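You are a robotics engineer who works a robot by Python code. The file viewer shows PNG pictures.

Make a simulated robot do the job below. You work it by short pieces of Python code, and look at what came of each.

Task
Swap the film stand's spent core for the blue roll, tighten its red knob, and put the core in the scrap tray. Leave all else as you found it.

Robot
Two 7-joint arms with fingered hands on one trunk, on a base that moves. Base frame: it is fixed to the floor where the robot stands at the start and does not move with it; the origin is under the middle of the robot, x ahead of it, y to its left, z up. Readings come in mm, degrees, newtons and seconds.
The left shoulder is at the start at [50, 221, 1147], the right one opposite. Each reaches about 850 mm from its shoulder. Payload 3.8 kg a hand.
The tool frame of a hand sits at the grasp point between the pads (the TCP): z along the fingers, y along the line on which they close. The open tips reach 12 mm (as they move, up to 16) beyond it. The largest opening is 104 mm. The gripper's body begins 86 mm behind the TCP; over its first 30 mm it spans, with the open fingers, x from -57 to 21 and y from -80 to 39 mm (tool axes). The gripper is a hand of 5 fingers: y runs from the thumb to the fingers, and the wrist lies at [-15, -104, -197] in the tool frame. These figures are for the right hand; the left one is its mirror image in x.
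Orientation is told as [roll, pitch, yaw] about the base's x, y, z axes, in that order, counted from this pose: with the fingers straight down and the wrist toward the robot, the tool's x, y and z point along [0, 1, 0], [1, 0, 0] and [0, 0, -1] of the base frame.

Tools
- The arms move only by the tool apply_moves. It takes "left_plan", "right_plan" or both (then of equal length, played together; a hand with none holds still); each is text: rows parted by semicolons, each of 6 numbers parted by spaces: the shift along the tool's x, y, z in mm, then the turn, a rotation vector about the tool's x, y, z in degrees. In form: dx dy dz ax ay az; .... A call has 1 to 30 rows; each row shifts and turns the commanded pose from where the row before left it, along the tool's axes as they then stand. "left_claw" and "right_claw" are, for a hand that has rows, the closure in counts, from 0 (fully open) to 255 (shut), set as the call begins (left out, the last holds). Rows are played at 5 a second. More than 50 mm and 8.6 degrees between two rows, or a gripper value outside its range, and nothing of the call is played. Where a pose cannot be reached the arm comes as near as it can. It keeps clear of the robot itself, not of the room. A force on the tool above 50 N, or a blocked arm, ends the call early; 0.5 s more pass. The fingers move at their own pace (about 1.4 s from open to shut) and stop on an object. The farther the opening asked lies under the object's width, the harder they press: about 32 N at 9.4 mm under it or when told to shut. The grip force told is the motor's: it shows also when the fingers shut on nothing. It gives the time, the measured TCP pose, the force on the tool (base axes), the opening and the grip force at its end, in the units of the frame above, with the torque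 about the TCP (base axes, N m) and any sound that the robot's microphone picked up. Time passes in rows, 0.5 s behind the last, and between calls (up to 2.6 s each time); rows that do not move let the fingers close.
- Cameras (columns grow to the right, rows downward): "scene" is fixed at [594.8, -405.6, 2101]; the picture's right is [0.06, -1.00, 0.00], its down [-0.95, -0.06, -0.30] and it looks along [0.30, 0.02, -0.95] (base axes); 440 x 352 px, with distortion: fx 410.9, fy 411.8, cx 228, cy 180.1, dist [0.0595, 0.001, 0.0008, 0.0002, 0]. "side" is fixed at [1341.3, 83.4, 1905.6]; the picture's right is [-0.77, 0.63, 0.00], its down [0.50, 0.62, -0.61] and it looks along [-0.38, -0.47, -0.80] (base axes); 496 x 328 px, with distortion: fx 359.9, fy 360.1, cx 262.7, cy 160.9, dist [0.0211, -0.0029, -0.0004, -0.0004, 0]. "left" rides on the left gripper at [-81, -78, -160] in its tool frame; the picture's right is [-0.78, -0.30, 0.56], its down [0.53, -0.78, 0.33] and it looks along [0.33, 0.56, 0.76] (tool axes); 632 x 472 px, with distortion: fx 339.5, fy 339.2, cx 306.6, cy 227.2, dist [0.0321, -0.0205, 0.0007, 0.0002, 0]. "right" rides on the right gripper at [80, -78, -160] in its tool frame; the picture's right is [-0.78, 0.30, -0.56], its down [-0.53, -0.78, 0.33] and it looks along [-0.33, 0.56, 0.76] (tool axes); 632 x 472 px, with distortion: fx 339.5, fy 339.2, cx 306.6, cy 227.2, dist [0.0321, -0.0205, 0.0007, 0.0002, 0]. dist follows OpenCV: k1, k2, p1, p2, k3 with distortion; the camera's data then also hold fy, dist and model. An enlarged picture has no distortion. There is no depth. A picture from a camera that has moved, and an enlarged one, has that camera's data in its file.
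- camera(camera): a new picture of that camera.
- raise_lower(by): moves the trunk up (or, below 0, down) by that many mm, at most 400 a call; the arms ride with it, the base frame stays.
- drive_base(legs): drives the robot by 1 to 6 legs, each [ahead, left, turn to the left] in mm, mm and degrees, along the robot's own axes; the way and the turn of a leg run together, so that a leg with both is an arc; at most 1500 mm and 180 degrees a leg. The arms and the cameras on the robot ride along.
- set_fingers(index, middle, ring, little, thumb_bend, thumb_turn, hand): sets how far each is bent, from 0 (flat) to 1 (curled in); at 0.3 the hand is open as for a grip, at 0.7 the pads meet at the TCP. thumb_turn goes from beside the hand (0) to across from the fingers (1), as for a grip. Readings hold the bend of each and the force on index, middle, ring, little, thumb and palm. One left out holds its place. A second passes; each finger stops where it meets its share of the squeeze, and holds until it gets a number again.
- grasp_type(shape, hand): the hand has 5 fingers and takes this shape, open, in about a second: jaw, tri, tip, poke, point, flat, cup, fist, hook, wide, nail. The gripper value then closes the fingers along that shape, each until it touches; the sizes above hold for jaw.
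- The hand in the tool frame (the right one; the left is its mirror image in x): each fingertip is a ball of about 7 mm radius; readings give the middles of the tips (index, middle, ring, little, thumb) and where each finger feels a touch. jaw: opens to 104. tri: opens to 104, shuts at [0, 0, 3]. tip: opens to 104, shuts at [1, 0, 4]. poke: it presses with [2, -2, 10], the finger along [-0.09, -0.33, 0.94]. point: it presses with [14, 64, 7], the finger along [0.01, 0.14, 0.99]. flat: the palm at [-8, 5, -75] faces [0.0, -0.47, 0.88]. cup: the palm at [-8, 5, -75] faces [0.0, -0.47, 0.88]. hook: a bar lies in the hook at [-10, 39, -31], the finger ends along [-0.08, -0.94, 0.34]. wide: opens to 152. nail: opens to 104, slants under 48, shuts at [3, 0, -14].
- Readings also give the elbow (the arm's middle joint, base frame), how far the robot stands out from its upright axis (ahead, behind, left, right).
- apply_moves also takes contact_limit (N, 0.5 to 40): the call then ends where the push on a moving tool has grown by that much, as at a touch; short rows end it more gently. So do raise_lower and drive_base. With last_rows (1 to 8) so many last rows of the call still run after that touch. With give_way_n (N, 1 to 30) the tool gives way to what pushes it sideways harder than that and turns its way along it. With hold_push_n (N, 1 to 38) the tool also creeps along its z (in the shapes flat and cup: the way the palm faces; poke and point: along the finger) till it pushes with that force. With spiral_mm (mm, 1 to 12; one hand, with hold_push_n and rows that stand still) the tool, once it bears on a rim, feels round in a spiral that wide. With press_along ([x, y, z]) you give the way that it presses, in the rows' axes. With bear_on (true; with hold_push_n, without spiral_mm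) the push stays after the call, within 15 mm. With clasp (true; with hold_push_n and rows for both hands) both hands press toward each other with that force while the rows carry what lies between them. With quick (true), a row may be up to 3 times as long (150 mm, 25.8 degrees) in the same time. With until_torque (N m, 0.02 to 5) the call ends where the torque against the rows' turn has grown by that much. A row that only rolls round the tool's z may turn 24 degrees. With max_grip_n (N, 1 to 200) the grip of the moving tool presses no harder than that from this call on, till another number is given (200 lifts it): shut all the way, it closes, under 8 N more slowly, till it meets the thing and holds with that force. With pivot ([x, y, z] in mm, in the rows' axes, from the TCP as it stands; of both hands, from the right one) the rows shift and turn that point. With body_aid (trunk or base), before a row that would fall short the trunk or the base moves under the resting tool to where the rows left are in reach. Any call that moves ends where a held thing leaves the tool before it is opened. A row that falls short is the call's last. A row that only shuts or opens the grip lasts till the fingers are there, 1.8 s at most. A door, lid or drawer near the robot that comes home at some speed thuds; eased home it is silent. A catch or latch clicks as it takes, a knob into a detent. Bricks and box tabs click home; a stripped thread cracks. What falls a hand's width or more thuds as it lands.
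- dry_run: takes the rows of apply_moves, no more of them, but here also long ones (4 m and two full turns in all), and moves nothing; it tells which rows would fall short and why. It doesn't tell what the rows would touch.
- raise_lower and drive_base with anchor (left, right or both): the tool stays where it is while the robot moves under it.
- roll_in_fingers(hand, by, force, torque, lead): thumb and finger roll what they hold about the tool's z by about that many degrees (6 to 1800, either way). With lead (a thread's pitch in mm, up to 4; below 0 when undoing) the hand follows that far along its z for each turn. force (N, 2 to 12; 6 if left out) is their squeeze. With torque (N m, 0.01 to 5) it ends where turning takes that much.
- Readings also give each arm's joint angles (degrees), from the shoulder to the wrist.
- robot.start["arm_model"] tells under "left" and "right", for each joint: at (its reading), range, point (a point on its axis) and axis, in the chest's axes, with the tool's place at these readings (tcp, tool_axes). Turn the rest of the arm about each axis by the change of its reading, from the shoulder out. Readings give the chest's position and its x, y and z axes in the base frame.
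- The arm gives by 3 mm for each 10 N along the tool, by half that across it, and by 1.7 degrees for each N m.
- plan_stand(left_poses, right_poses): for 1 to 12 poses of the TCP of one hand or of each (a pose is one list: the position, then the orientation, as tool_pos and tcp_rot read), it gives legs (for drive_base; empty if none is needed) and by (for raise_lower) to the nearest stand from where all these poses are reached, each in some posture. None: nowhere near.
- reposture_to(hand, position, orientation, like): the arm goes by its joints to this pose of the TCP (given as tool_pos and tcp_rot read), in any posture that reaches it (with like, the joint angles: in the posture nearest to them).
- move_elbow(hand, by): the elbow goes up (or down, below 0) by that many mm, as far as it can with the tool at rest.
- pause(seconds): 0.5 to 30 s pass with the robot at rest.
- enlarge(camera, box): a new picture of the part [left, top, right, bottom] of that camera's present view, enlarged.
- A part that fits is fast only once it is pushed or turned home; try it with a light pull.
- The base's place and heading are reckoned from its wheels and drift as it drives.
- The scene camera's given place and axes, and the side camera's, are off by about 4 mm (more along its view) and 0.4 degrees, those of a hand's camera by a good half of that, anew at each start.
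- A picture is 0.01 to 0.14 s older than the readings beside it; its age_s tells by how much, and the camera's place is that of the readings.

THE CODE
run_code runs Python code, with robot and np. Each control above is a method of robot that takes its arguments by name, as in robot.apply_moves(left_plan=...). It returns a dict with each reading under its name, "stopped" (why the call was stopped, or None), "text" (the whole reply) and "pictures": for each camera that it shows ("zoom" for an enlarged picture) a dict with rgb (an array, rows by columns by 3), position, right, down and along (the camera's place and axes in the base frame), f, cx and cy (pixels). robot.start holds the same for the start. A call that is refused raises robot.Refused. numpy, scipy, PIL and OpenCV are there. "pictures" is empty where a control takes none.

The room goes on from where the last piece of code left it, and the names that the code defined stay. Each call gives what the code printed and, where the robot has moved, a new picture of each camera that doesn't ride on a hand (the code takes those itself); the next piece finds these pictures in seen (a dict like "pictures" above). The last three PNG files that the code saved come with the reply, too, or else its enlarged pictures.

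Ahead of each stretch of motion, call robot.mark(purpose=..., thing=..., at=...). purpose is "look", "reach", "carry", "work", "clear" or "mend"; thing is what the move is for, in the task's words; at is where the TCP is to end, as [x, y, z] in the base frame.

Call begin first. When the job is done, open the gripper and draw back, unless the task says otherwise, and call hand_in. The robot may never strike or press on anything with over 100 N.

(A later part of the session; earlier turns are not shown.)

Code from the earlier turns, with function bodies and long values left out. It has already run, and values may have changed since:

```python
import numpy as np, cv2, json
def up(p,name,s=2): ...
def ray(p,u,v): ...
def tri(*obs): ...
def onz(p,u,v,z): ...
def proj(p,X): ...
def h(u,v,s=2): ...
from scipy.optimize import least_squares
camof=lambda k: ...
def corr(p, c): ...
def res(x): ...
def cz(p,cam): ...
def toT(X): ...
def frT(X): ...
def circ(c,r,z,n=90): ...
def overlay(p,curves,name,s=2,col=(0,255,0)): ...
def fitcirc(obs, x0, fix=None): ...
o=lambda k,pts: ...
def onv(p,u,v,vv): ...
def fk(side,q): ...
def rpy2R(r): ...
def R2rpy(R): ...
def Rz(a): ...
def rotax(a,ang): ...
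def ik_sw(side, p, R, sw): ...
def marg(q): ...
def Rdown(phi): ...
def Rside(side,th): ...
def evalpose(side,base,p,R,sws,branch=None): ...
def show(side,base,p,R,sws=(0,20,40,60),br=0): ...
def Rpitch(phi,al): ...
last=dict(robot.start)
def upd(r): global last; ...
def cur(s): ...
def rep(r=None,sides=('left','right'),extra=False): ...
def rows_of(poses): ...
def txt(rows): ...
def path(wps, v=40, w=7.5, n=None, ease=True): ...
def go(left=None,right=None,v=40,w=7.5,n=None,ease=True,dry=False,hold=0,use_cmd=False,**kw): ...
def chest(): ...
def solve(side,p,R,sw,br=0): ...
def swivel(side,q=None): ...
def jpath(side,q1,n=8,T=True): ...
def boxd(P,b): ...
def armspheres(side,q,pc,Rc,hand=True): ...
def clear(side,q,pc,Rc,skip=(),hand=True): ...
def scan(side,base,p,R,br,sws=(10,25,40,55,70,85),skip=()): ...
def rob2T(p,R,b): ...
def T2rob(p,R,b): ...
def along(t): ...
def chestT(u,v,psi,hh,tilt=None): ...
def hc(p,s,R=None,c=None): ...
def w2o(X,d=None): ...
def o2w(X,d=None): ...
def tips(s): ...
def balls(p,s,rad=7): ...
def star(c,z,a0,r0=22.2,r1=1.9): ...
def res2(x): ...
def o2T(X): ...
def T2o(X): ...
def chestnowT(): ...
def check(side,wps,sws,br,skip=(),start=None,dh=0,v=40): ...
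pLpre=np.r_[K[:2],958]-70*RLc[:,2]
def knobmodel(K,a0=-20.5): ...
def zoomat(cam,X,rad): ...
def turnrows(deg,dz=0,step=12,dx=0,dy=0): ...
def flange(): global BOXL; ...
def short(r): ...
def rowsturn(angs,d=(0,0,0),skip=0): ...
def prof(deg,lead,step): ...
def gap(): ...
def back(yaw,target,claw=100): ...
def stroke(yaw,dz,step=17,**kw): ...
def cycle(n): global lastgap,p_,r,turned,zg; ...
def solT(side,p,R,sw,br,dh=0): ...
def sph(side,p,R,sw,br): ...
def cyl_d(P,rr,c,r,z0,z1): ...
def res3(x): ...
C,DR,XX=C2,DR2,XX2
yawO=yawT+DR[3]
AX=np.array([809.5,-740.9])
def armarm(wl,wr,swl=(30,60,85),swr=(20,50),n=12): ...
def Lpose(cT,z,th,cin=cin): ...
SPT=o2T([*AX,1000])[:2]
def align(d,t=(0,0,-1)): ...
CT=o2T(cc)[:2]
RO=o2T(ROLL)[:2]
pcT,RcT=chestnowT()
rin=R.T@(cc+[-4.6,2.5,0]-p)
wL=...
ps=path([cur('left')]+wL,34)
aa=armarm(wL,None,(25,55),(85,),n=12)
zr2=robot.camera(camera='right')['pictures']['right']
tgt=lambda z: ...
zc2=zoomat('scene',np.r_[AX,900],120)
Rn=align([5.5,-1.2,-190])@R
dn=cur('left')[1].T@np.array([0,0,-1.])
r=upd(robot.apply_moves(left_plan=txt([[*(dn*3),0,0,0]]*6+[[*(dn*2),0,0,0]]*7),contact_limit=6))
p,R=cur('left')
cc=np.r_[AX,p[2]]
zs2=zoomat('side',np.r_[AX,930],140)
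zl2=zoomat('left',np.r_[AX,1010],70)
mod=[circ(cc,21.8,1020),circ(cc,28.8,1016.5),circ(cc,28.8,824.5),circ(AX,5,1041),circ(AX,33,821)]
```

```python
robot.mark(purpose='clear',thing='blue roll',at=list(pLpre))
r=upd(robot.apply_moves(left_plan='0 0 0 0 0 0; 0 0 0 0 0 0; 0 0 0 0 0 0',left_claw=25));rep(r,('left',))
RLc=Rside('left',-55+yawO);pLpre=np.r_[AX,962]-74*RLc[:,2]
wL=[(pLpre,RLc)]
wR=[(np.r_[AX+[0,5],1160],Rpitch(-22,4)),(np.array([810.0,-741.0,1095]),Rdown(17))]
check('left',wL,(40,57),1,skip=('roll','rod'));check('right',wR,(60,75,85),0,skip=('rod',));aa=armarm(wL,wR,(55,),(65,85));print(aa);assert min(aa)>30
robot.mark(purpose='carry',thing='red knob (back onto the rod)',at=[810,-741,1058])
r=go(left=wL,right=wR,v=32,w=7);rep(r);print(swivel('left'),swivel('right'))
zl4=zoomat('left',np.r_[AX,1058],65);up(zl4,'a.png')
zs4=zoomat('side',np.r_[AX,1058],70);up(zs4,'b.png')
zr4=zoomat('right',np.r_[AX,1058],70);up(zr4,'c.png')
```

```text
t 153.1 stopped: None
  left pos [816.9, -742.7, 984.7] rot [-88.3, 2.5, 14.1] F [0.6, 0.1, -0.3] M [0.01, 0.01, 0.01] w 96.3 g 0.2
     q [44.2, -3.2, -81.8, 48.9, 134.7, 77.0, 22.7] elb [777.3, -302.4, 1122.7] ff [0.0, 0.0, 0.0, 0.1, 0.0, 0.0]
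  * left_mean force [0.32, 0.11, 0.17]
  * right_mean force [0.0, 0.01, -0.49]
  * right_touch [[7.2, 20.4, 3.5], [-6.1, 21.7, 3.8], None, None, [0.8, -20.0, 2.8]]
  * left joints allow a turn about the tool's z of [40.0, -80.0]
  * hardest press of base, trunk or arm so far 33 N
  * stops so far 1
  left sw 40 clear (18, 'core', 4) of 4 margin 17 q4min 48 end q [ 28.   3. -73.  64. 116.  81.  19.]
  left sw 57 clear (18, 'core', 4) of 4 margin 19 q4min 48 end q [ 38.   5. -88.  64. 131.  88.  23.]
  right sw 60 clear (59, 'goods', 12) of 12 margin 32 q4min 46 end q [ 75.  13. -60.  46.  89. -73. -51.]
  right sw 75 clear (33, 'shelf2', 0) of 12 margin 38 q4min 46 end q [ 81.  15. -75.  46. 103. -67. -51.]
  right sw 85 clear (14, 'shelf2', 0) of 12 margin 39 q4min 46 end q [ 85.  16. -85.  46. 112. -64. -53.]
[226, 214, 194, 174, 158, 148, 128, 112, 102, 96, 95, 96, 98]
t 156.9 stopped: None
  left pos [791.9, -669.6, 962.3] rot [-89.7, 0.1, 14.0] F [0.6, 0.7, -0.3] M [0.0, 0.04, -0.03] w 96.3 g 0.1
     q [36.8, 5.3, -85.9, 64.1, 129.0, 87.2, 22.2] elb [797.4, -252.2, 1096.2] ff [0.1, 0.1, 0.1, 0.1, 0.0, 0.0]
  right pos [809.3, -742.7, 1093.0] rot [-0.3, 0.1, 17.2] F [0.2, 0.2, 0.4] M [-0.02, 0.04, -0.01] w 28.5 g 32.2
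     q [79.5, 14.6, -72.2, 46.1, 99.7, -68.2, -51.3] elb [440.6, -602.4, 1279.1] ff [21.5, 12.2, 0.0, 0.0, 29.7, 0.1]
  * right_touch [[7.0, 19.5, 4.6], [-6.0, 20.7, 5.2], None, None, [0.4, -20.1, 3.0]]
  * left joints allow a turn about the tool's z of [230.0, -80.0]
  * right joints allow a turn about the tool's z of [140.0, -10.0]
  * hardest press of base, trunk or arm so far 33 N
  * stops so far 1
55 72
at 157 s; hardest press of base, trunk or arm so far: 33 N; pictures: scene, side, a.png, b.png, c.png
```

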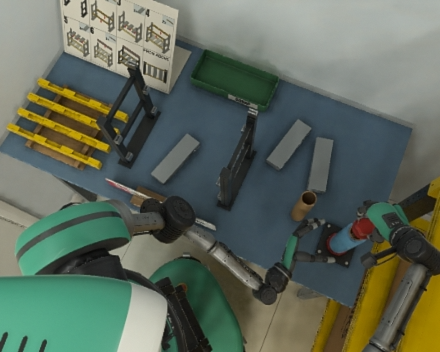

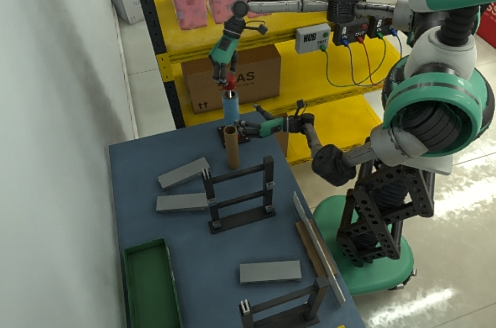

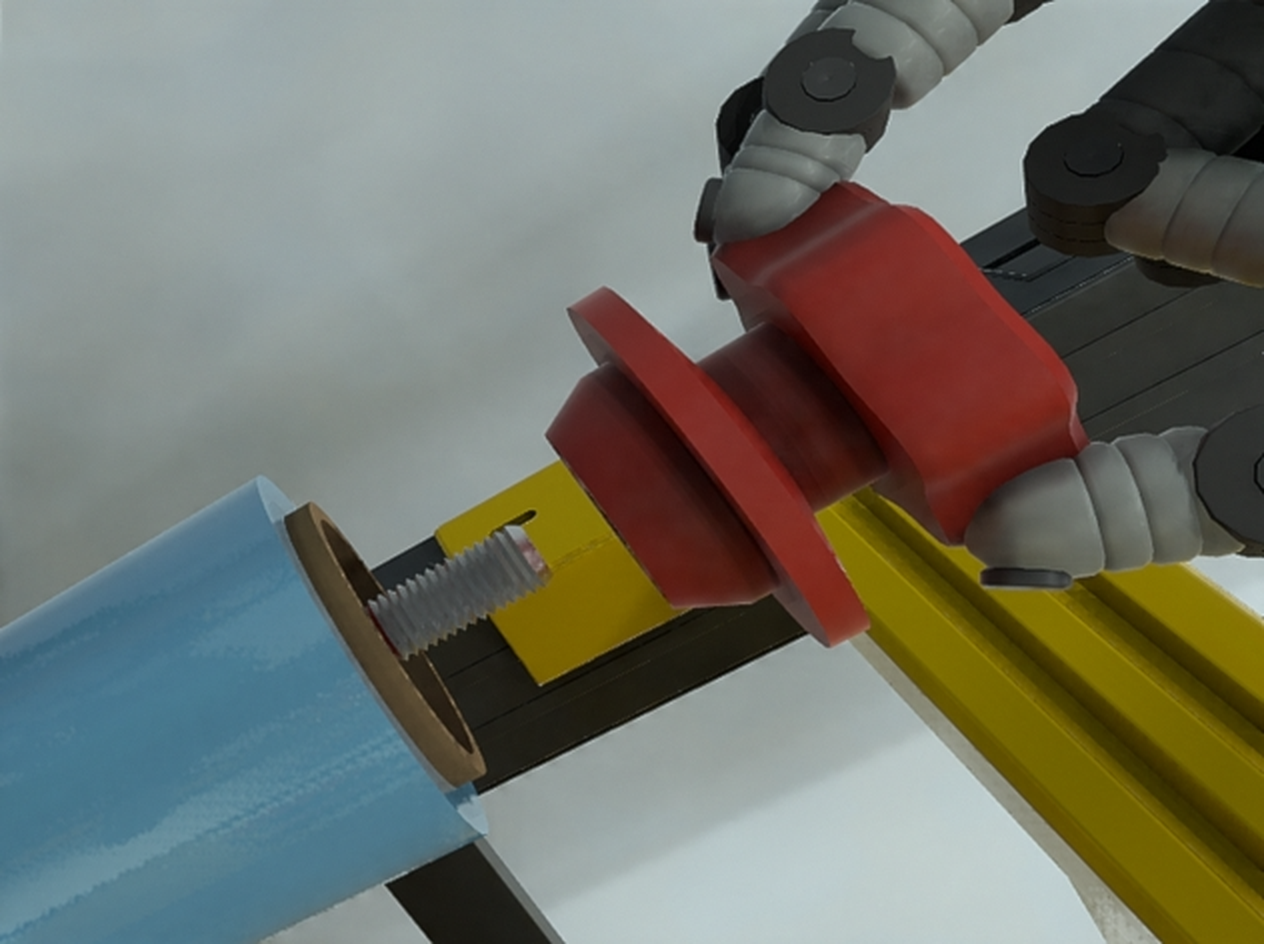

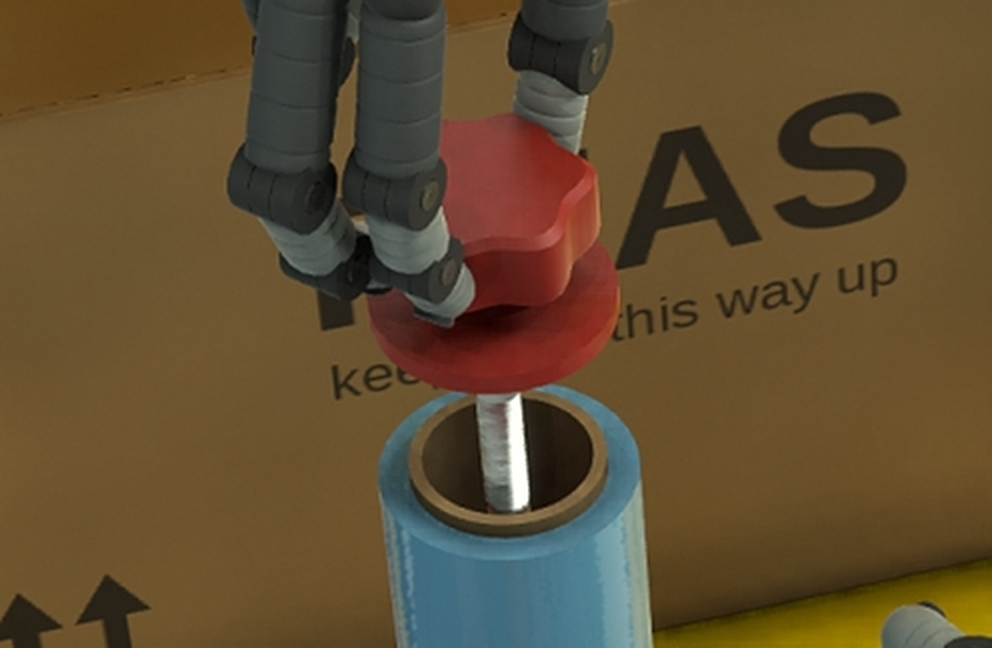

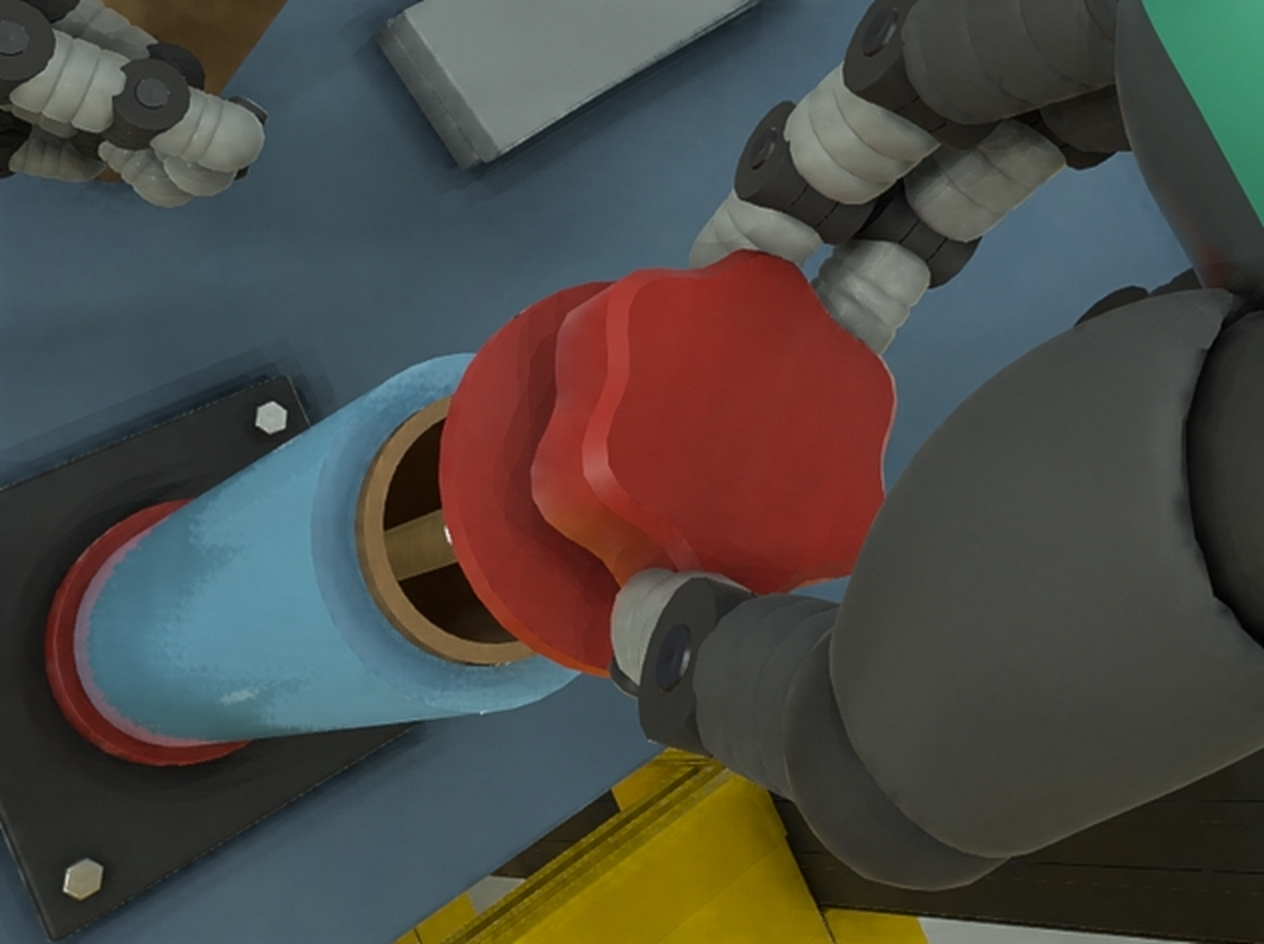

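```python
def sd_poly(pts,poly):
    poly=np.array(poly,float);d=np.full(len(pts),1e9);inside=np.zeros(len(pts),bool)
    for a,b in zip(poly,np.roll(poly,-1,0)):
        e=b-a;t=np.clip((pts-a)@e/(e@e),0,1)
        if not(a[0]<0 and b[0]<0): d=np.minimum(d,np.linalg.norm(pts-a-t[:,None]*e,axis=1))
        if a[1]!=b[1]: inside^=((a[1]>pts[:,1])!=(b[1]>pts[:,1]))&(pts[:,0]<a[0]+(pts[:,1]-a[1])/(b[1]-a[1])*e[0])
    return np.where(inside,-d,d)
def knobpoly(rf=26.8,tf=4.3,rc=13.8,hc_=13.5,rs=18.2,rn=11.5):
    return [(-5,-hc_),(rc,-hc_),(rs,-4),(rs,0),(rf,0),(rf,tf),(rn,tf),(rn,25),(-5,25)]
def raysd(O_,D_,c,ax,poly):
    t0=((c-O_)*D_).sum(1);ts=np.arange(-34,34,0.25);X=O_[:,None]+D_[:,None]*(t0[:,None]+ts)[...,None]-c
    z=X@ax;rr=np.linalg.norm(X-z[...,None]*ax,axis=2);s=sd_poly(np.c_[rr.ravel(),z.ravel()],poly).reshape(rr.shape)
    i=s.argmin(1);k=np.arange(len(i));return s[k,i],z[k,i]
def rededge(p):
    im=cv2.GaussianBlur(p['rgb'],(3,3),0.6).astype(float);m=((im[...,0]>1.75*im[...,1])&(im[...,0]>1.6*im[...,2])&(im[...,0]>25)).astype(np.uint8)
    m=cv2.morphologyEx(m,cv2.MORPH_CLOSE,np.ones((3,3)));m=cv2.resize(m.astype(np.float32),None,fx=2,fy=2,interpolation=cv2.INTER_LINEAR)>0.5
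    cs,_=cv2.findContours(m.astype(np.uint8),cv2.RETR_EXTERNAL,cv2.CHAIN_APPROX_NONE);c=max(cs,key=cv2.contourArea)[:,0]
    return ((c[::9]+.5)/2-.5)
def shifted(p,X,uv):
    # move the camera sideways so that X projects on uv
    o,d=ray(p,*uv);X=np.array(X,float);q=dict(p);e=X-(o+d*((X-o)@d));q['position']=np.array(p['position'])+e;return q,e
def sdO(p):
    q=cz(p,'side');q=dict(q);q['position']=w2o(q['position'])[0]
    for k in('right','down','along'):q[k]=Rz(DR[3])@q[k]
    return q
def fitknob(views,c0,dims=False):
    rays=[]
    for q in views:
        E=rededge(q);OD=[ray(q,*e) for e in E];O_=np.array([a[0] for a in OD]);D_=np.array([a[1] for a in OD]);rays.append((O_,D_,E))
    x=np.r_[c0,0,0,26.8,4.3,13.8,13.5,18.2,11.5]
    for thr in (2.5,1.2,0.7):
        ax=np.r_[x[3:5],1];ax/=np.linalg.norm(ax);sel=[]
        for O_,D_,E in rays:
            s,z=raysd(O_,D_,x[:3],ax,knobpoly(*x[5:]));sel.append((abs(s)<thr)&(z<12))
        def f(y):
            ax=np.r_[y[3:5],1];ax/=np.linalg.norm(ax)
            return np.concatenate([raysd(O_[m],D_[m],y[:3],ax,knobpoly(*y[5:]))[0] for (O_,D_,E),m in zip(rays,sel)]+[(y[5:]-[26.8,4.3,13.8,13.5,18.2,11.5])*0.4])
        s_=least_squares(f,x,loss='soft_l1',f_scale=0.2,diff_step=None,x_scale=[1,1,1,.02,.02,1,1,1,1,1,1]);x=s_.x
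    print('n',[int(m.sum()) for m in sel],'rms',np.sqrt(np.mean(s_.fun**2)).round(2),'c',x[:3],'tilt deg',np.degrees(x[3:5]),'dims',x[5:])
    return x
vl,e1=shifted(hc(zl4,'left'),np.r_[AX,1041],h(535,551));vs,e2=shifted(sdO(zs4),np.r_[AX,1020],h(508.5,458));print(e1,e2)
vr=hc(zr4,'right')
print(fitcirc([(vr,*h(u,v)) for u,v in [(358,515),(375,452),(420,409),(375,595),(430,650),(490,664)]],[*AX,1020,21.8],{2:1020,3:21.8}))
x=fitknob([vl,vs],np.r_[AX,1060]);x3=fitknob([vl,vs,vr],np.r_[AX,1060])
def kcurves(x):
    ax=np.r_[x[3:5],1];ax/=np.linalg.norm(ax);A=align([0,0,1],ax) if abs(ax[2])<1 else np.eye(3)
    return [circ([0,0],r_,z_)@A.T+x[:3] for r_,z_ in [(x[5],0),(x[5],x[6]),(x[7],-x[8])]]+[circ(AX,5,1041),circ(AX,21.8,1020)]
overlay(vl,kcurves(x),'a.png');overlay(vs,kcurves(x),'b.png');overlay(vr,kcurves(x),'c.png')
```

```text
[1.22 0.77 0.11] [ 0.49 -0.32 -0.  ]
(array([ 807.9, -739.7, 1020. ,   21.8]), array([-0. ,  0.3, -0.3, -0. , -0.1, -0. ]))
n [120, 66] rms 0.28 c [ 806.58 -738.62 1065.1 ] tilt deg [ 2.36 -2.36] dims [33.28  0.06 13.82 13.02 16.49 10.37]
n [120, 71, 140] rms 0.28 c [ 806.69 -738.75 1065.39] tilt deg [ 1.22 -1.11] dims [37.5  -0.09 13.66 13.62 16.52 10.38]
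at 157 s; hardest press of base, trunk or arm so far: 33 N; pictures: a.png, b.png, c.png
```

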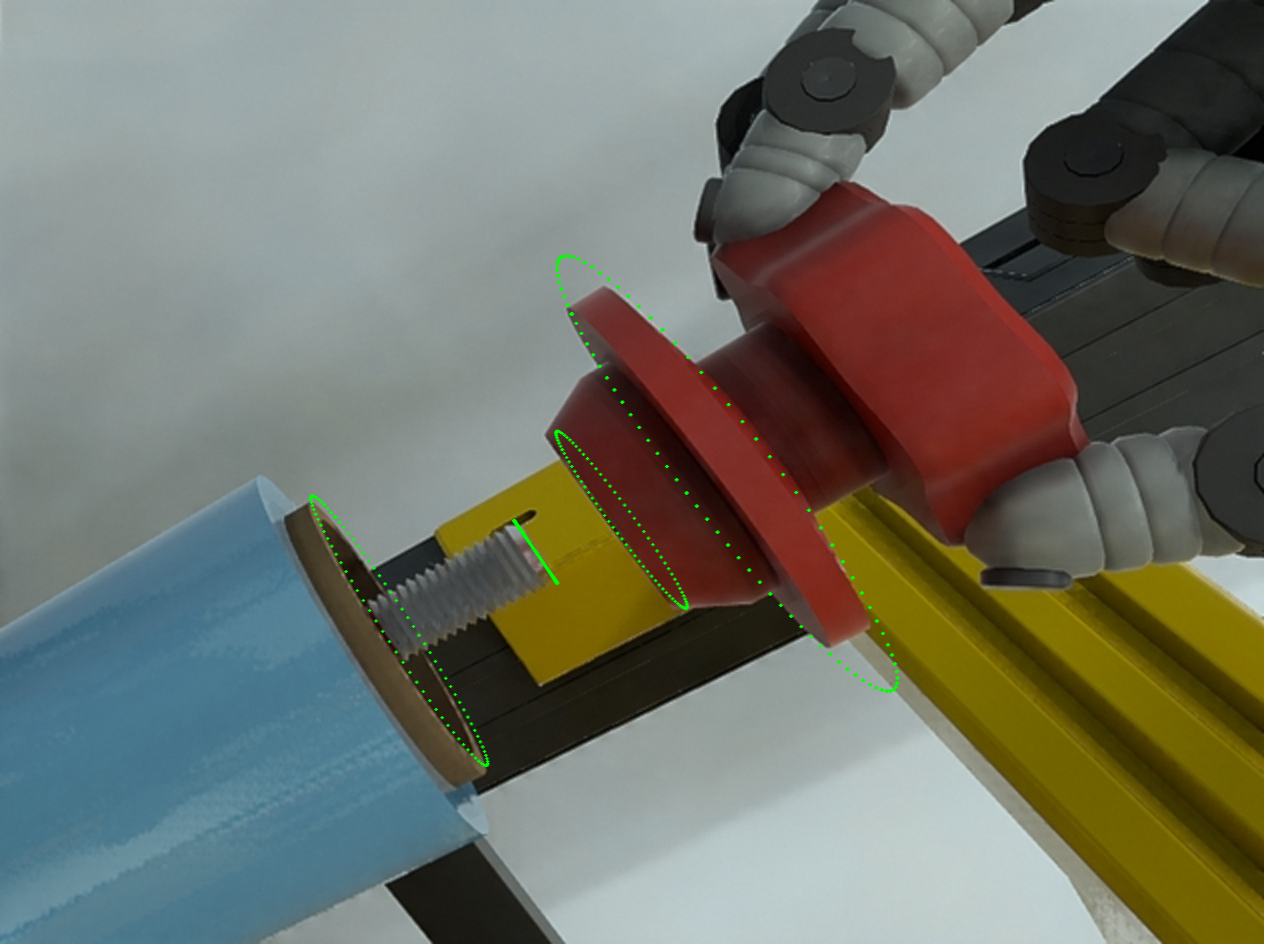

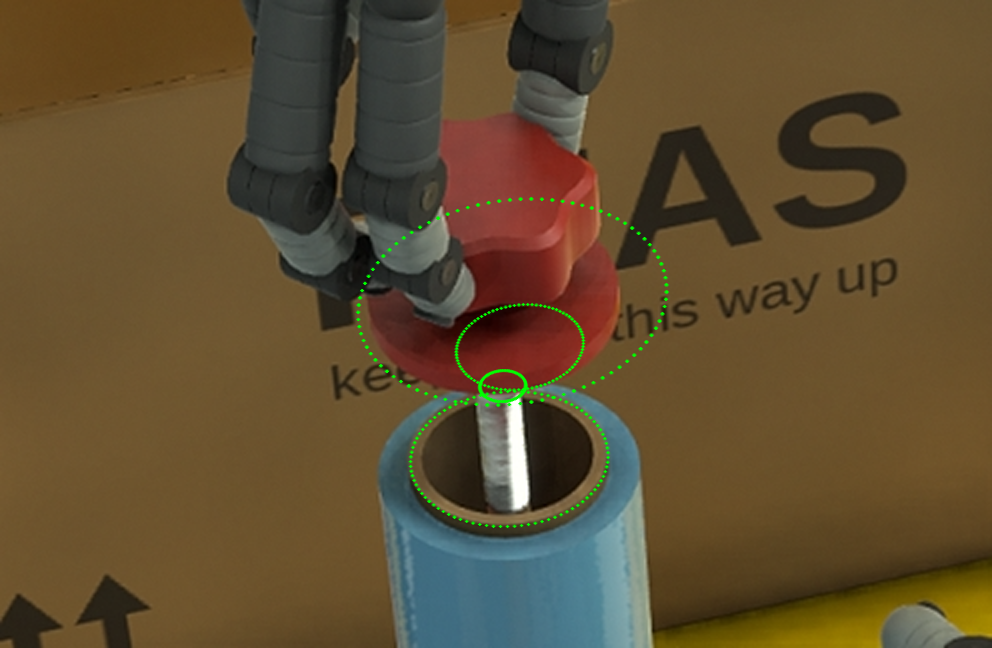

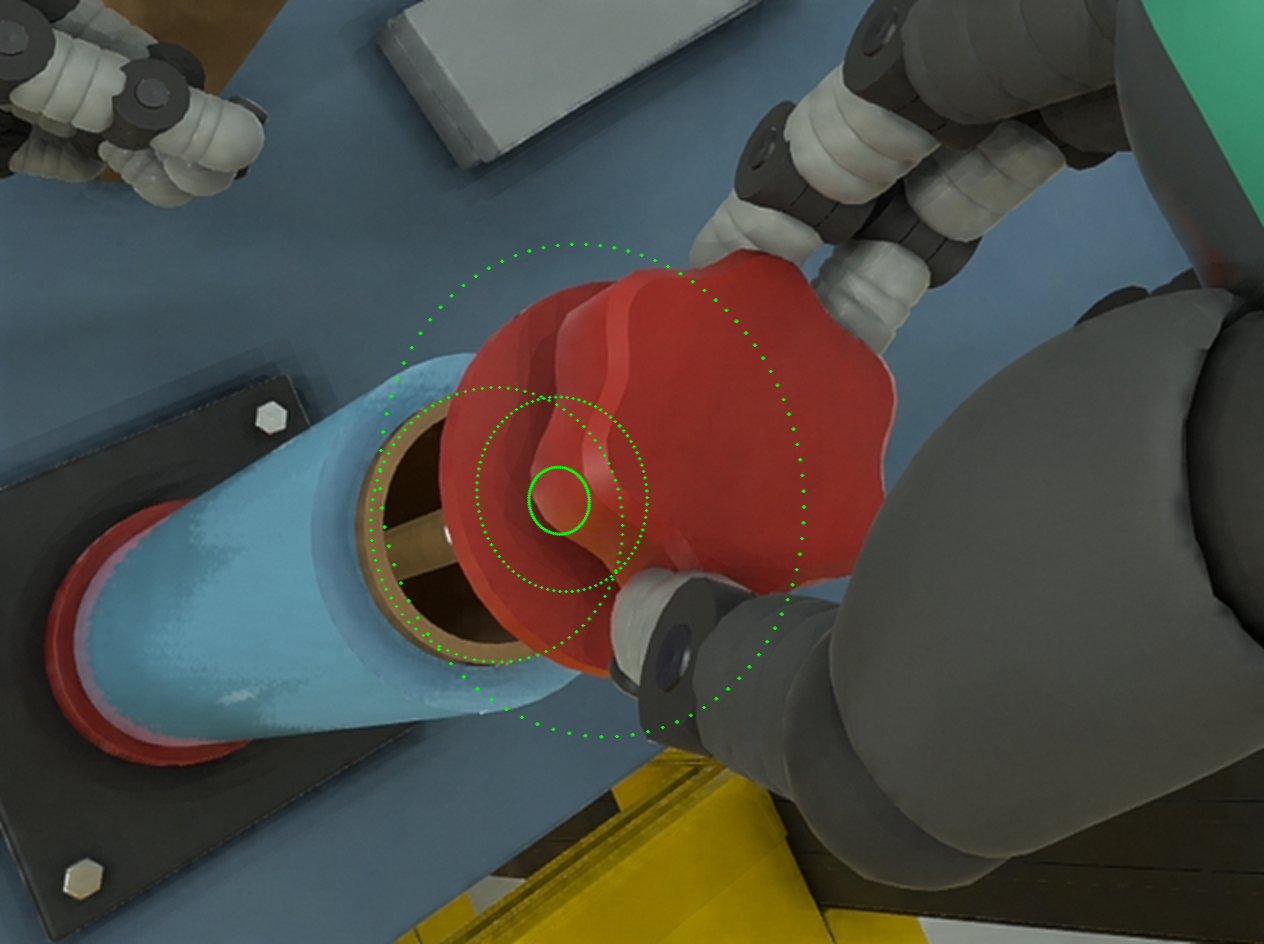

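```python
from scipy.spatial import ConvexHull
def axmat(t):
    ax=np.r_[t,1];ax/=np.linalg.norm(ax);x_=np.cross([0,1,0],ax);x_/=np.linalg.norm(x_);return np.c_[x_,np.cross(ax,x_),ax]
def hullsd(P2,E):
    eq=ConvexHull(P2).equations;return (E@eq[:,:2].T+eq[:,2]).max(1)
DIM0=np.array([26.8,4.3,13.8,12.5,17.5,10.5])
def parts(y):
    A=axmat(y[3:5]);rf,tf,rc,hc_,rs,rn=y[5:];c=lambda r_,z_:circ([0,0],r_,z_,120)@A.T+y[:3]
    return [np.r_[c(rf,0),c(rf,tf)],np.r_[c(rc,-hc_),c(rs,-4),c(rs,0)],np.r_[c(rn,tf),c(rn,17)]],np.r_[c(25.5,15),c(25.5,36)]
def fitknob(views,c0,dw=0.5,D0=None):
    D0=DIM0 if D0 is None else D0
    Es=[rededge(q) for q in views];x=np.r_[c0,0,0,D0]
    def sd(q,E,y):
        ps,st_=parts(y);sc_=((y[:3]-q['position'])@q['along'])/q['f']
        return np.min([hullsd(proj(q,a),E) for a in ps],0)*sc_,hullsd(proj(q,st_),E)*sc_
    for thr in (3.5,1.5,0.7,0.5):
        sel=[]
        for q,E in zip(views,Es):
            s,s2=sd(q,E,x);sel.append((abs(s)<thr)&(s2>0))
        f=lambda y:np.concatenate([sd(q,E[m],y)[0] for q,E,m in zip(views,Es,sel)]+[(y[5:]-D0)*dw])
        s_=least_squares(f,x,loss='soft_l1',f_scale=0.2,x_scale=[1,1,1,.02,.02,1,1,1,1,1,1]);x=s_.x
    print('n',[int(m.sum()) for m in sel],'rms',np.sqrt(np.mean(s_.fun**2)).round(2),'c',x[:3],'tilt deg',np.degrees(x[3:5]),'dims',x[5:],'hole',x[:3]-axmat(x[3:5])[:,2]*x[8])
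    return x
vr,e3=shifted(vr,np.r_[AX,1020],proj(vr,[807.9,-739.7,1020])[0])
x=fitknob([vl,vs],np.r_[AX,1063]);x3=fitknob([vl,vs,vr],np.r_[AX,1063]);x4=fitknob([vl,vr],np.r_[AX,1063])
def kcurves(x): return parts(x)[0][:2]+[circ(AX,5,1041),circ(AX,21.8,1020)]
overlay(vl,kcurves(x3),'a.png');overlay(vs,kcurves(x3),'b.png');overlay(vr,kcurves(x3),'c.png')
```

```text
n [80, 28] rms 0.22 c [ 809.25 -742.42 1064.19] tilt deg [-1.65  5.22] dims [27.31  5.24 13.6  12.34 17.02 10.93] hole [ 809.61 -743.54 1051.9 ]
n [83, 33, 40] rms 0.23 c [ 809.85 -741.19 1064.35] tilt deg [-2.2   4.95] dims [26.38  5.03 14.8  12.47 18.16 11.93] hole [ 810.32 -742.27 1051.93]
n [101, 29] rms 0.24 c [ 807.81 -740.22 1065.1 ] tilt deg [-0.02  1.75] dims [25.13  3.1  13.37 13.83 16.93 10.55] hole [ 807.81 -740.65 1051.28]
at 157 s; hardest press of base, trunk or arm so far: 33 N; pictures: a.png, b.png, c.png
```

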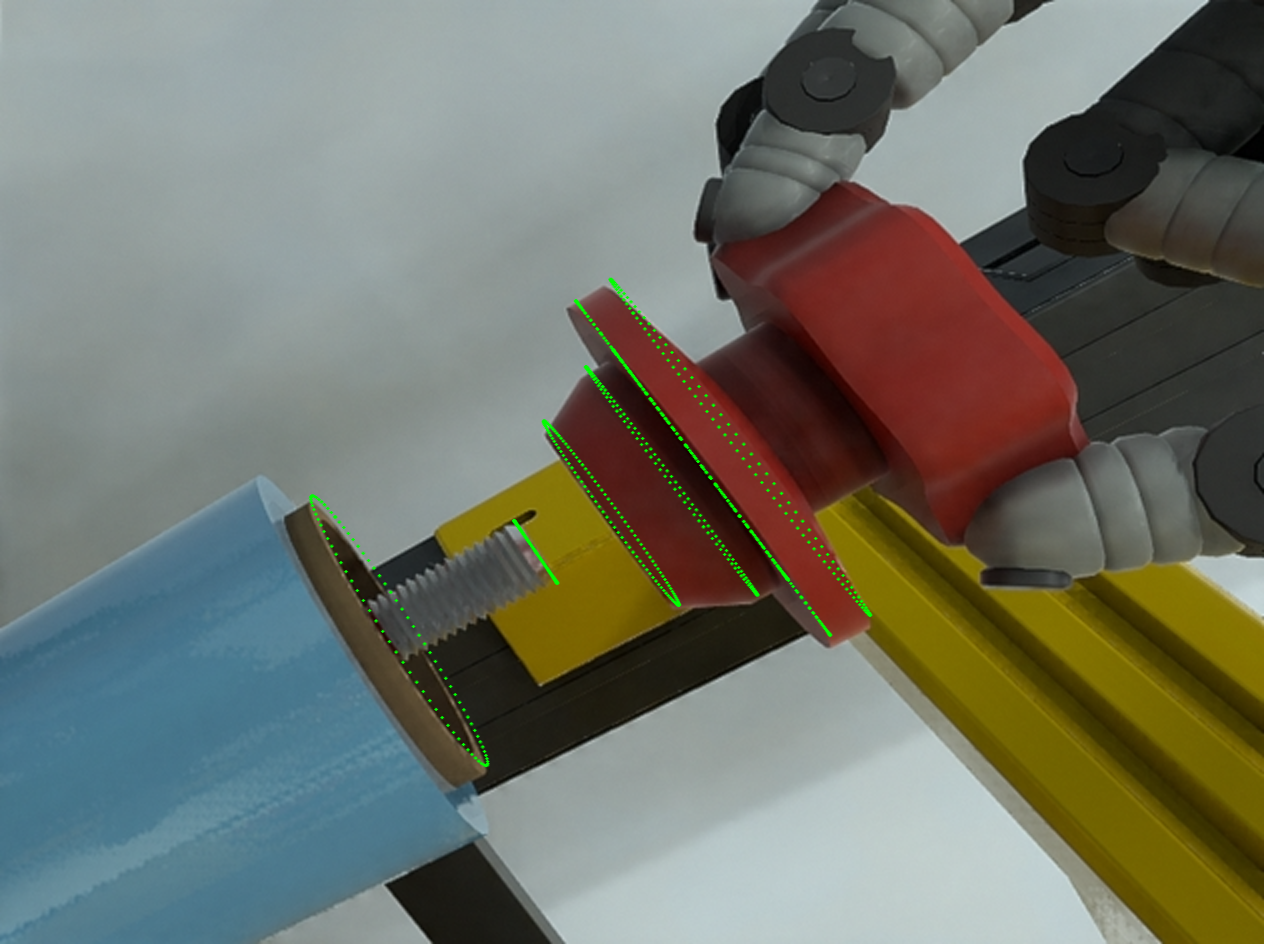

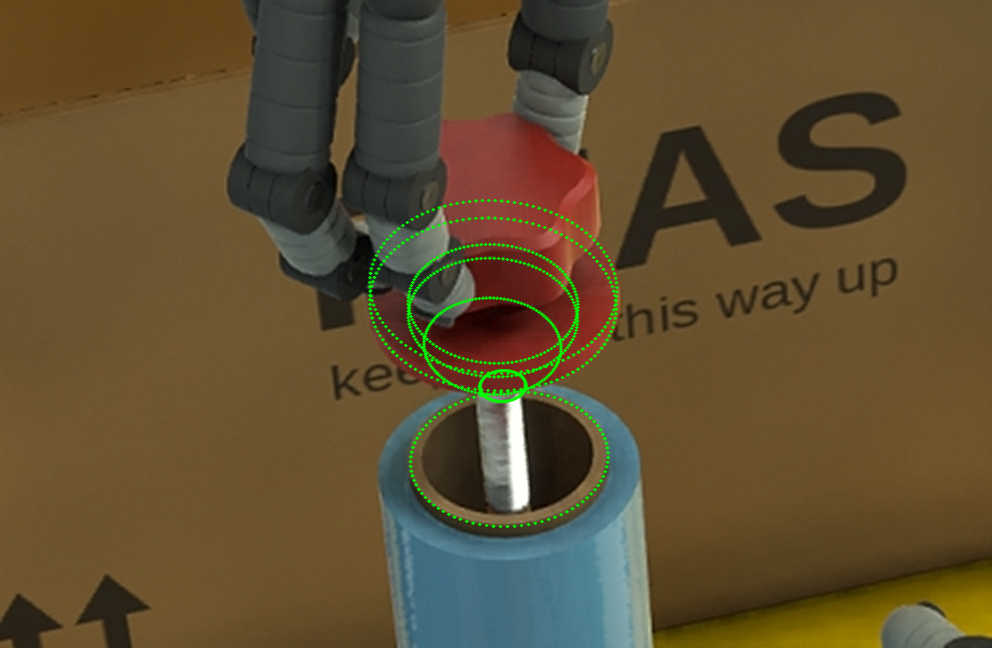

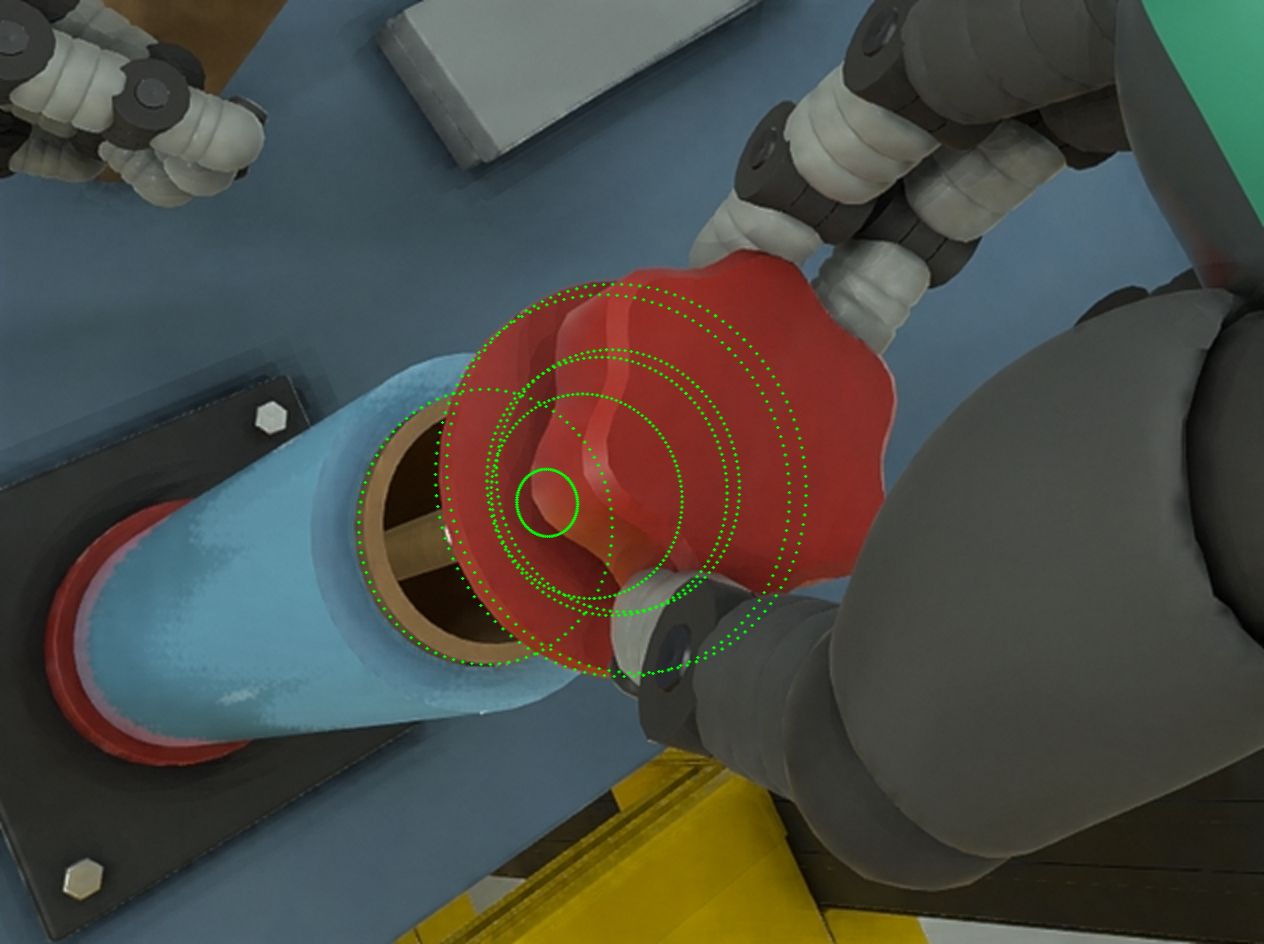

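```python
from scipy.ndimage import map_coordinates
def edgefit(views,x,dw=1.0,D0=None,iters=(2.5,1.8,1.2,0.8,0.5,0.5),verbose=True):
    D0=x[5:].copy() if D0 is None else D0
    ims=[cv2.GaussianBlur(q['rgb'].astype(np.float32),(0,0),0.8) for q in views]
    def model(y):
        A=axmat(y[3:5]);rf,tf,rc,hc_,rs,rn=y[5:];c=lambda r_,z_:circ([0,0],r_,z_,91)[:-1]@A.T+y[:3]
        return np.r_[c(rf,0),c(rf,tf),c(rc,-hc_)]
    for rad in iters:
        obs=[]
        for q,im in zip(views,ims):
            M=model(x);uv=proj(q,M);ps,st_=parts(x);sc_=((x[:3]-q['position'])@q['along'])/q['f']
            sd=np.min([hullsd(proj(q,a),uv) for a in ps]+[hullsd(proj(q,st_),uv)-1/sc_],0)*sc_
            U=uv.reshape(3,90,2);T=(np.roll(U,-1,1)-np.roll(U,1,1)).reshape(-1,2);N=np.c_[T[:,1],-T[:,0]];N/=np.linalg.norm(N,axis=1)[:,None]
            cen=np.repeat(np.r_[[U[:2].reshape(-1,2).mean(0)]*2,[proj(q,x[:3])[0]]],90,0);N*=np.sign(((uv-cen)*N).sum(1))[:,None]
            for i in np.where(sd>-0.08)[0]:
                ts=np.arange(-rad/sc_-2,rad/sc_+2,0.25);pp=uv[i]+ts[:,None]*N[i]
                col=np.stack([map_coordinates(im[...,k],[pp[:,1],pp[:,0]],order=1,mode='nearest') for k in range(3)],1)
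                rn_=(col[:,0]-col[:,1])/(col.sum(1)+20)
                if rn_[0]<0.12 or rn_[-1]>rn_[0]-0.1: continue
                g=np.linalg.norm(np.gradient(col,axis=0),axis=1)*(np.gradient(rn_)<0);j=g[4:-4].argmax()+4
                obs.append((q,i,pp[j],N[i],sc_))
        def f(y):
            M=model(y);pr={id(q):proj(q,M) for q in views}
            return np.r_[[(pr[id(q)][i]-e)@n*s for q,i,e,n,s in obs],(y[5:]-D0)*dw]
        s_=least_squares(f,x,loss='cauchy',f_scale=0.15,x_scale=[1,1,1,.02,.02,1,1,1,1,1,1]);x=s_.x
    if verbose: print('n',[sum(o[0] is q for o in obs) for q in views],'med',np.median(abs(s_.fun)).round(2),'c',x[:3],'tilt',np.degrees(x[3:5]),'dims',x[5:],'hole',x[:3]-axmat(x[3:5])[:,2]*x[8])
    return x
x0=np.r_[809.3,-741,1063.7,0,0,26.8,5,13.8,12,17.5,11]
xa=edgefit([vl,vs,vr],x0.copy(),0.1);xb=edgefit([vl,vr],x0.copy(),0.1);xc=edgefit([vl,vs],x0.copy(),0.1)
overlay(vl,kcurves(xa),'a.png');overlay(vs,kcurves(xa),'b.png');overlay(vr,kcurves(xa),'c.png')
```

```text
n [74, 59, 28] med 0.09 c [ 809.45 -741.58 1062.88] tilt [0.67 1.37] dims [27.    5.08 14.34 11.85 17.5  11.  ] hole [ 809.31 -741.87 1051.03]
n [94, 39] med 0.09 c [ 810.01 -741.32 1065.35] tilt [0.1  2.02] dims [26.9   3.01 13.06 14.51 17.5  11.  ] hole [ 809.99 -741.83 1050.85]
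n [74, 59] med 0.06 c [ 809.37 -741.61 1062.84] tilt [0.65 1.35] dims [27.03  5.13 14.44 11.81 17.5  11.  ] hole [ 809.24 -741.89 1051.03]
at 157 s; hardest press of base, trunk or arm so far: 33 N; pictures: a.png, b.png, c.png
```

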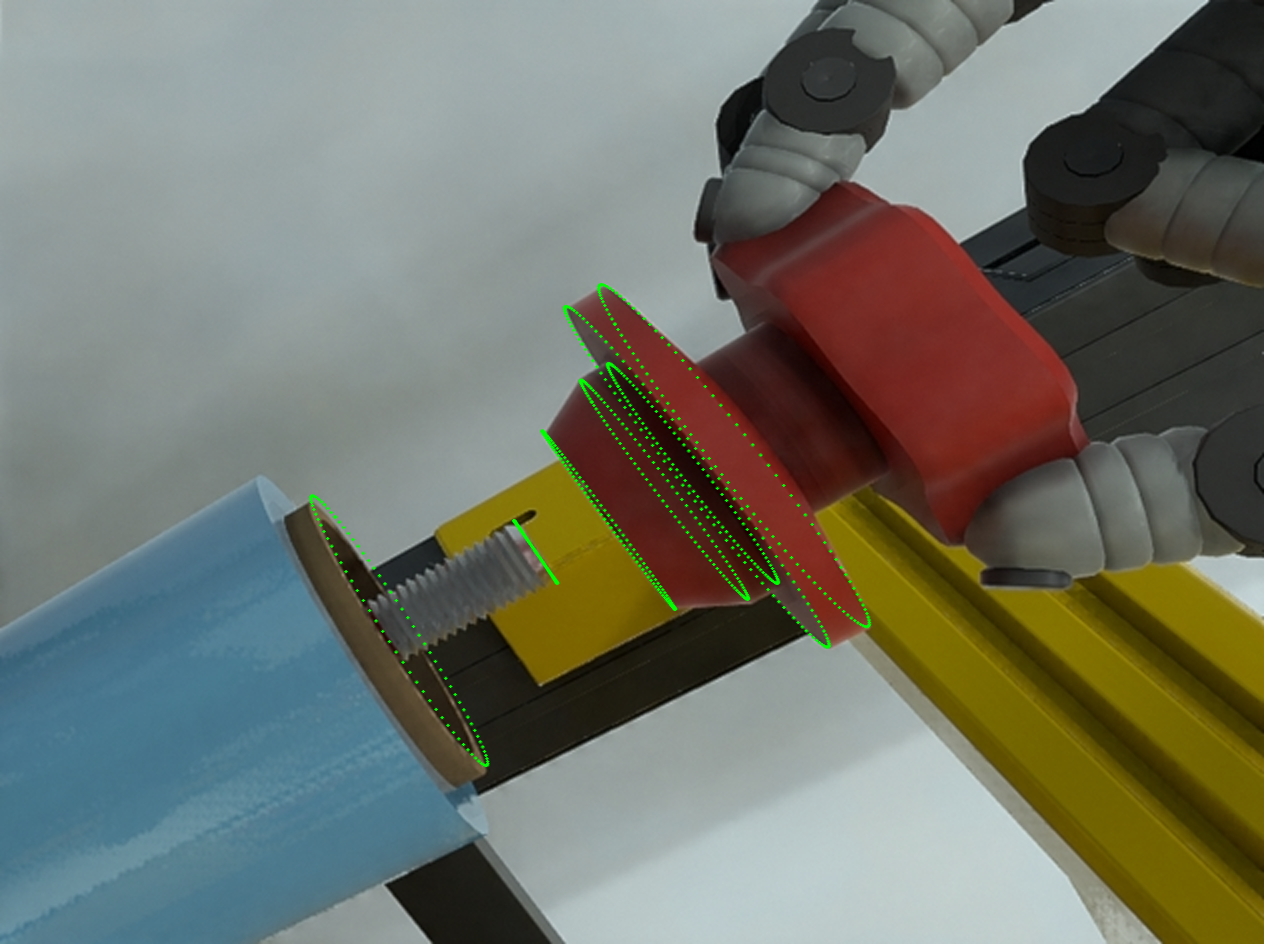

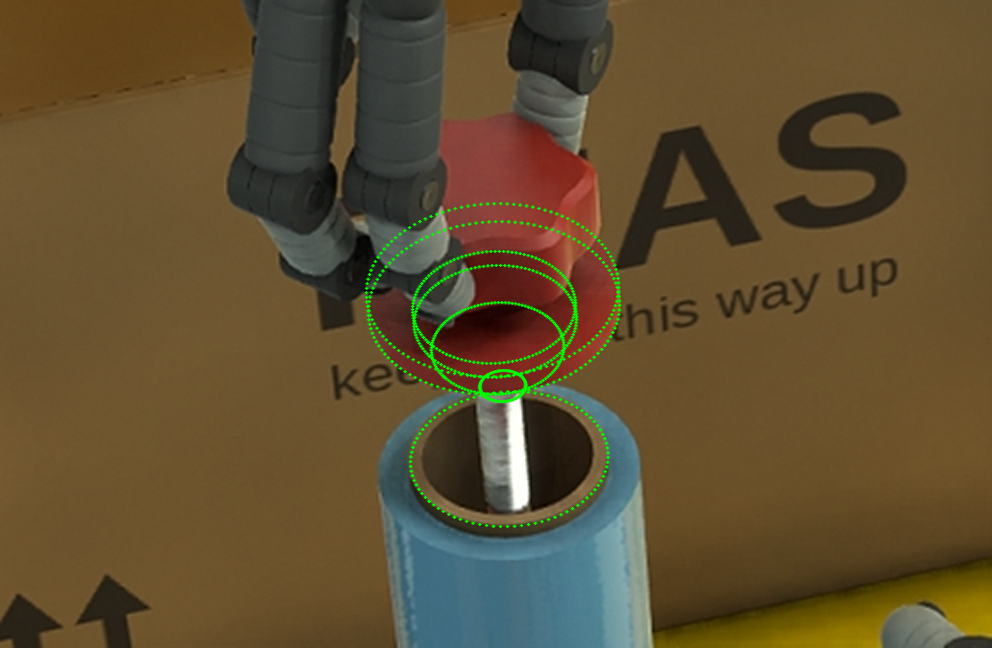

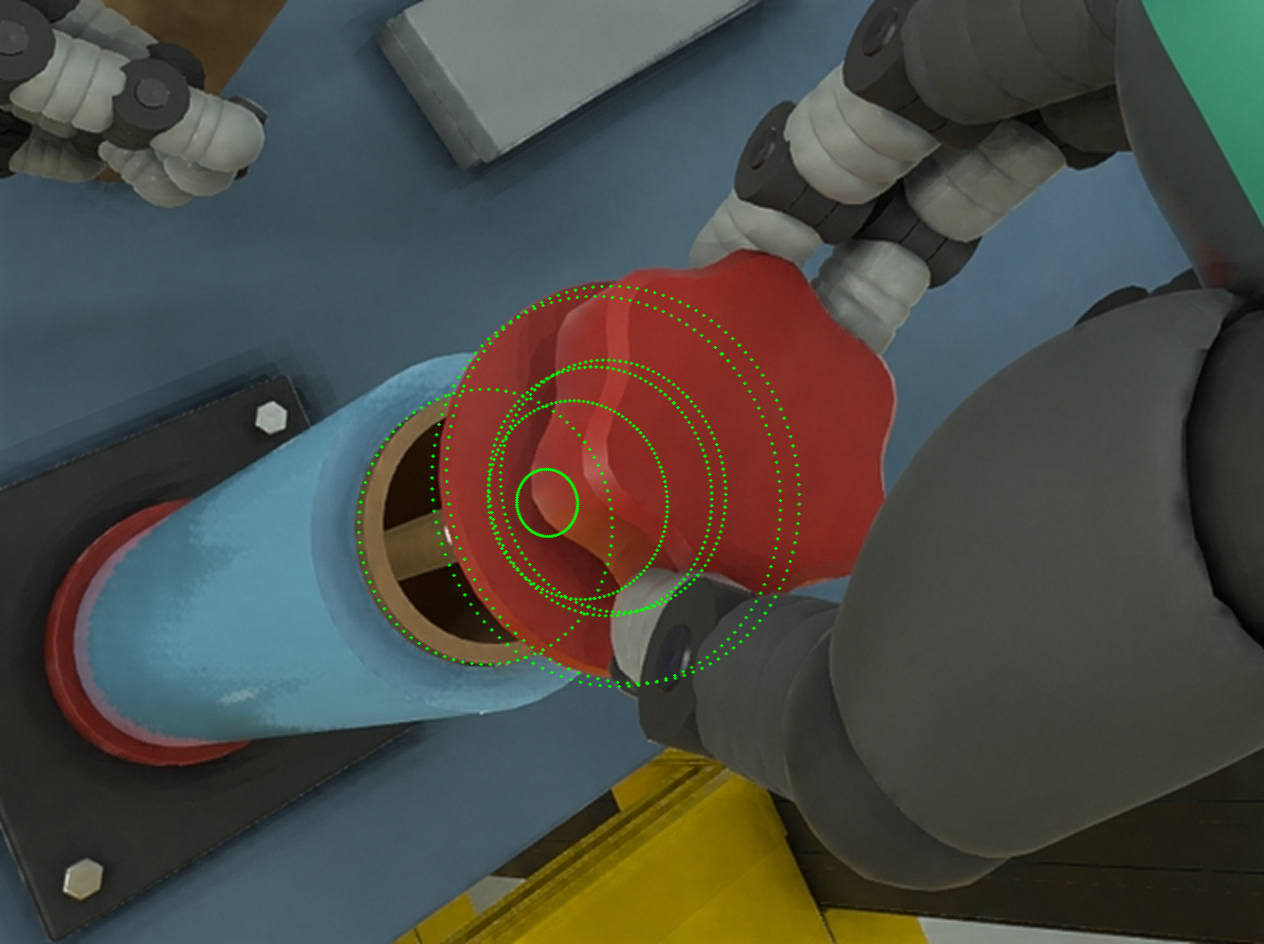

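```python
p,R=cur('right');A=align(-axmat(xa[3:5])[:,2]);hole=np.array([809.45,-741.85,1051.0])
Rn=A@R;pn=np.r_[AX,1046.0]+A@(p-hole)
print(pn,R2rpy(Rn))
r=go(right=[(pn,Rn)],n=3);short(r)
dn=Rn.T@np.array([0,0,-1.])
r=upd(robot.apply_moves(right_plan=txt([[*(dn*2),0,0,0]]*4+[[*(dn*3.5),0,0,0]]*6+[[*(dn*1.5),0,0,0]]*6),contact_limit=4));short(r)
zl4=zoomat('left',np.r_[AX,1038],50);up(zl4,'a.png')
```

```text
[ 808.86 -742.76 1087.96] [ 0.81 -0.95 17.19]
t 158.0 None pos [809.0, -741.7, 1088.5] rot [1.2, -0.7, 17.3] F [-0.3, -0.4, -0.1] M [0.02, 0.0, -0.01] w 28.5 ff [21.4, 12.1, 0.0, 0.0, 29.7, 0.0] touch [[6.9, 19.7, 3.9], [-6.1, 20.0, 5.1], None, None, [0.3, -20.2, 2.7]] elb [-232.  106. 1280.] []
t 161.3 stopped in row 14 (right hand): the force on the tool changed by as much as was asked; the commanded pose now lies on the row's line, as far along as the tool got pos [809.5, -743.5, 1057.0] rot [1.2, -0.9, 17.0] F [2.7, -1.6, -2.0] M [-0.02, -0.05, -0.01] w 28.7 ff [21.3, 13.7, 0.1, 0.1, 28.9, 0.0] touch [[7.0, 19.4, 4.1], [-6.0, 22.0, 6.3], None, None, [0.7, -20.1, 3.2]] elb [-233.  113. 1268.] []
at 161 s; hardest press of base, trunk or arm so far: 33 N; pictures: scene, side, a.png
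```

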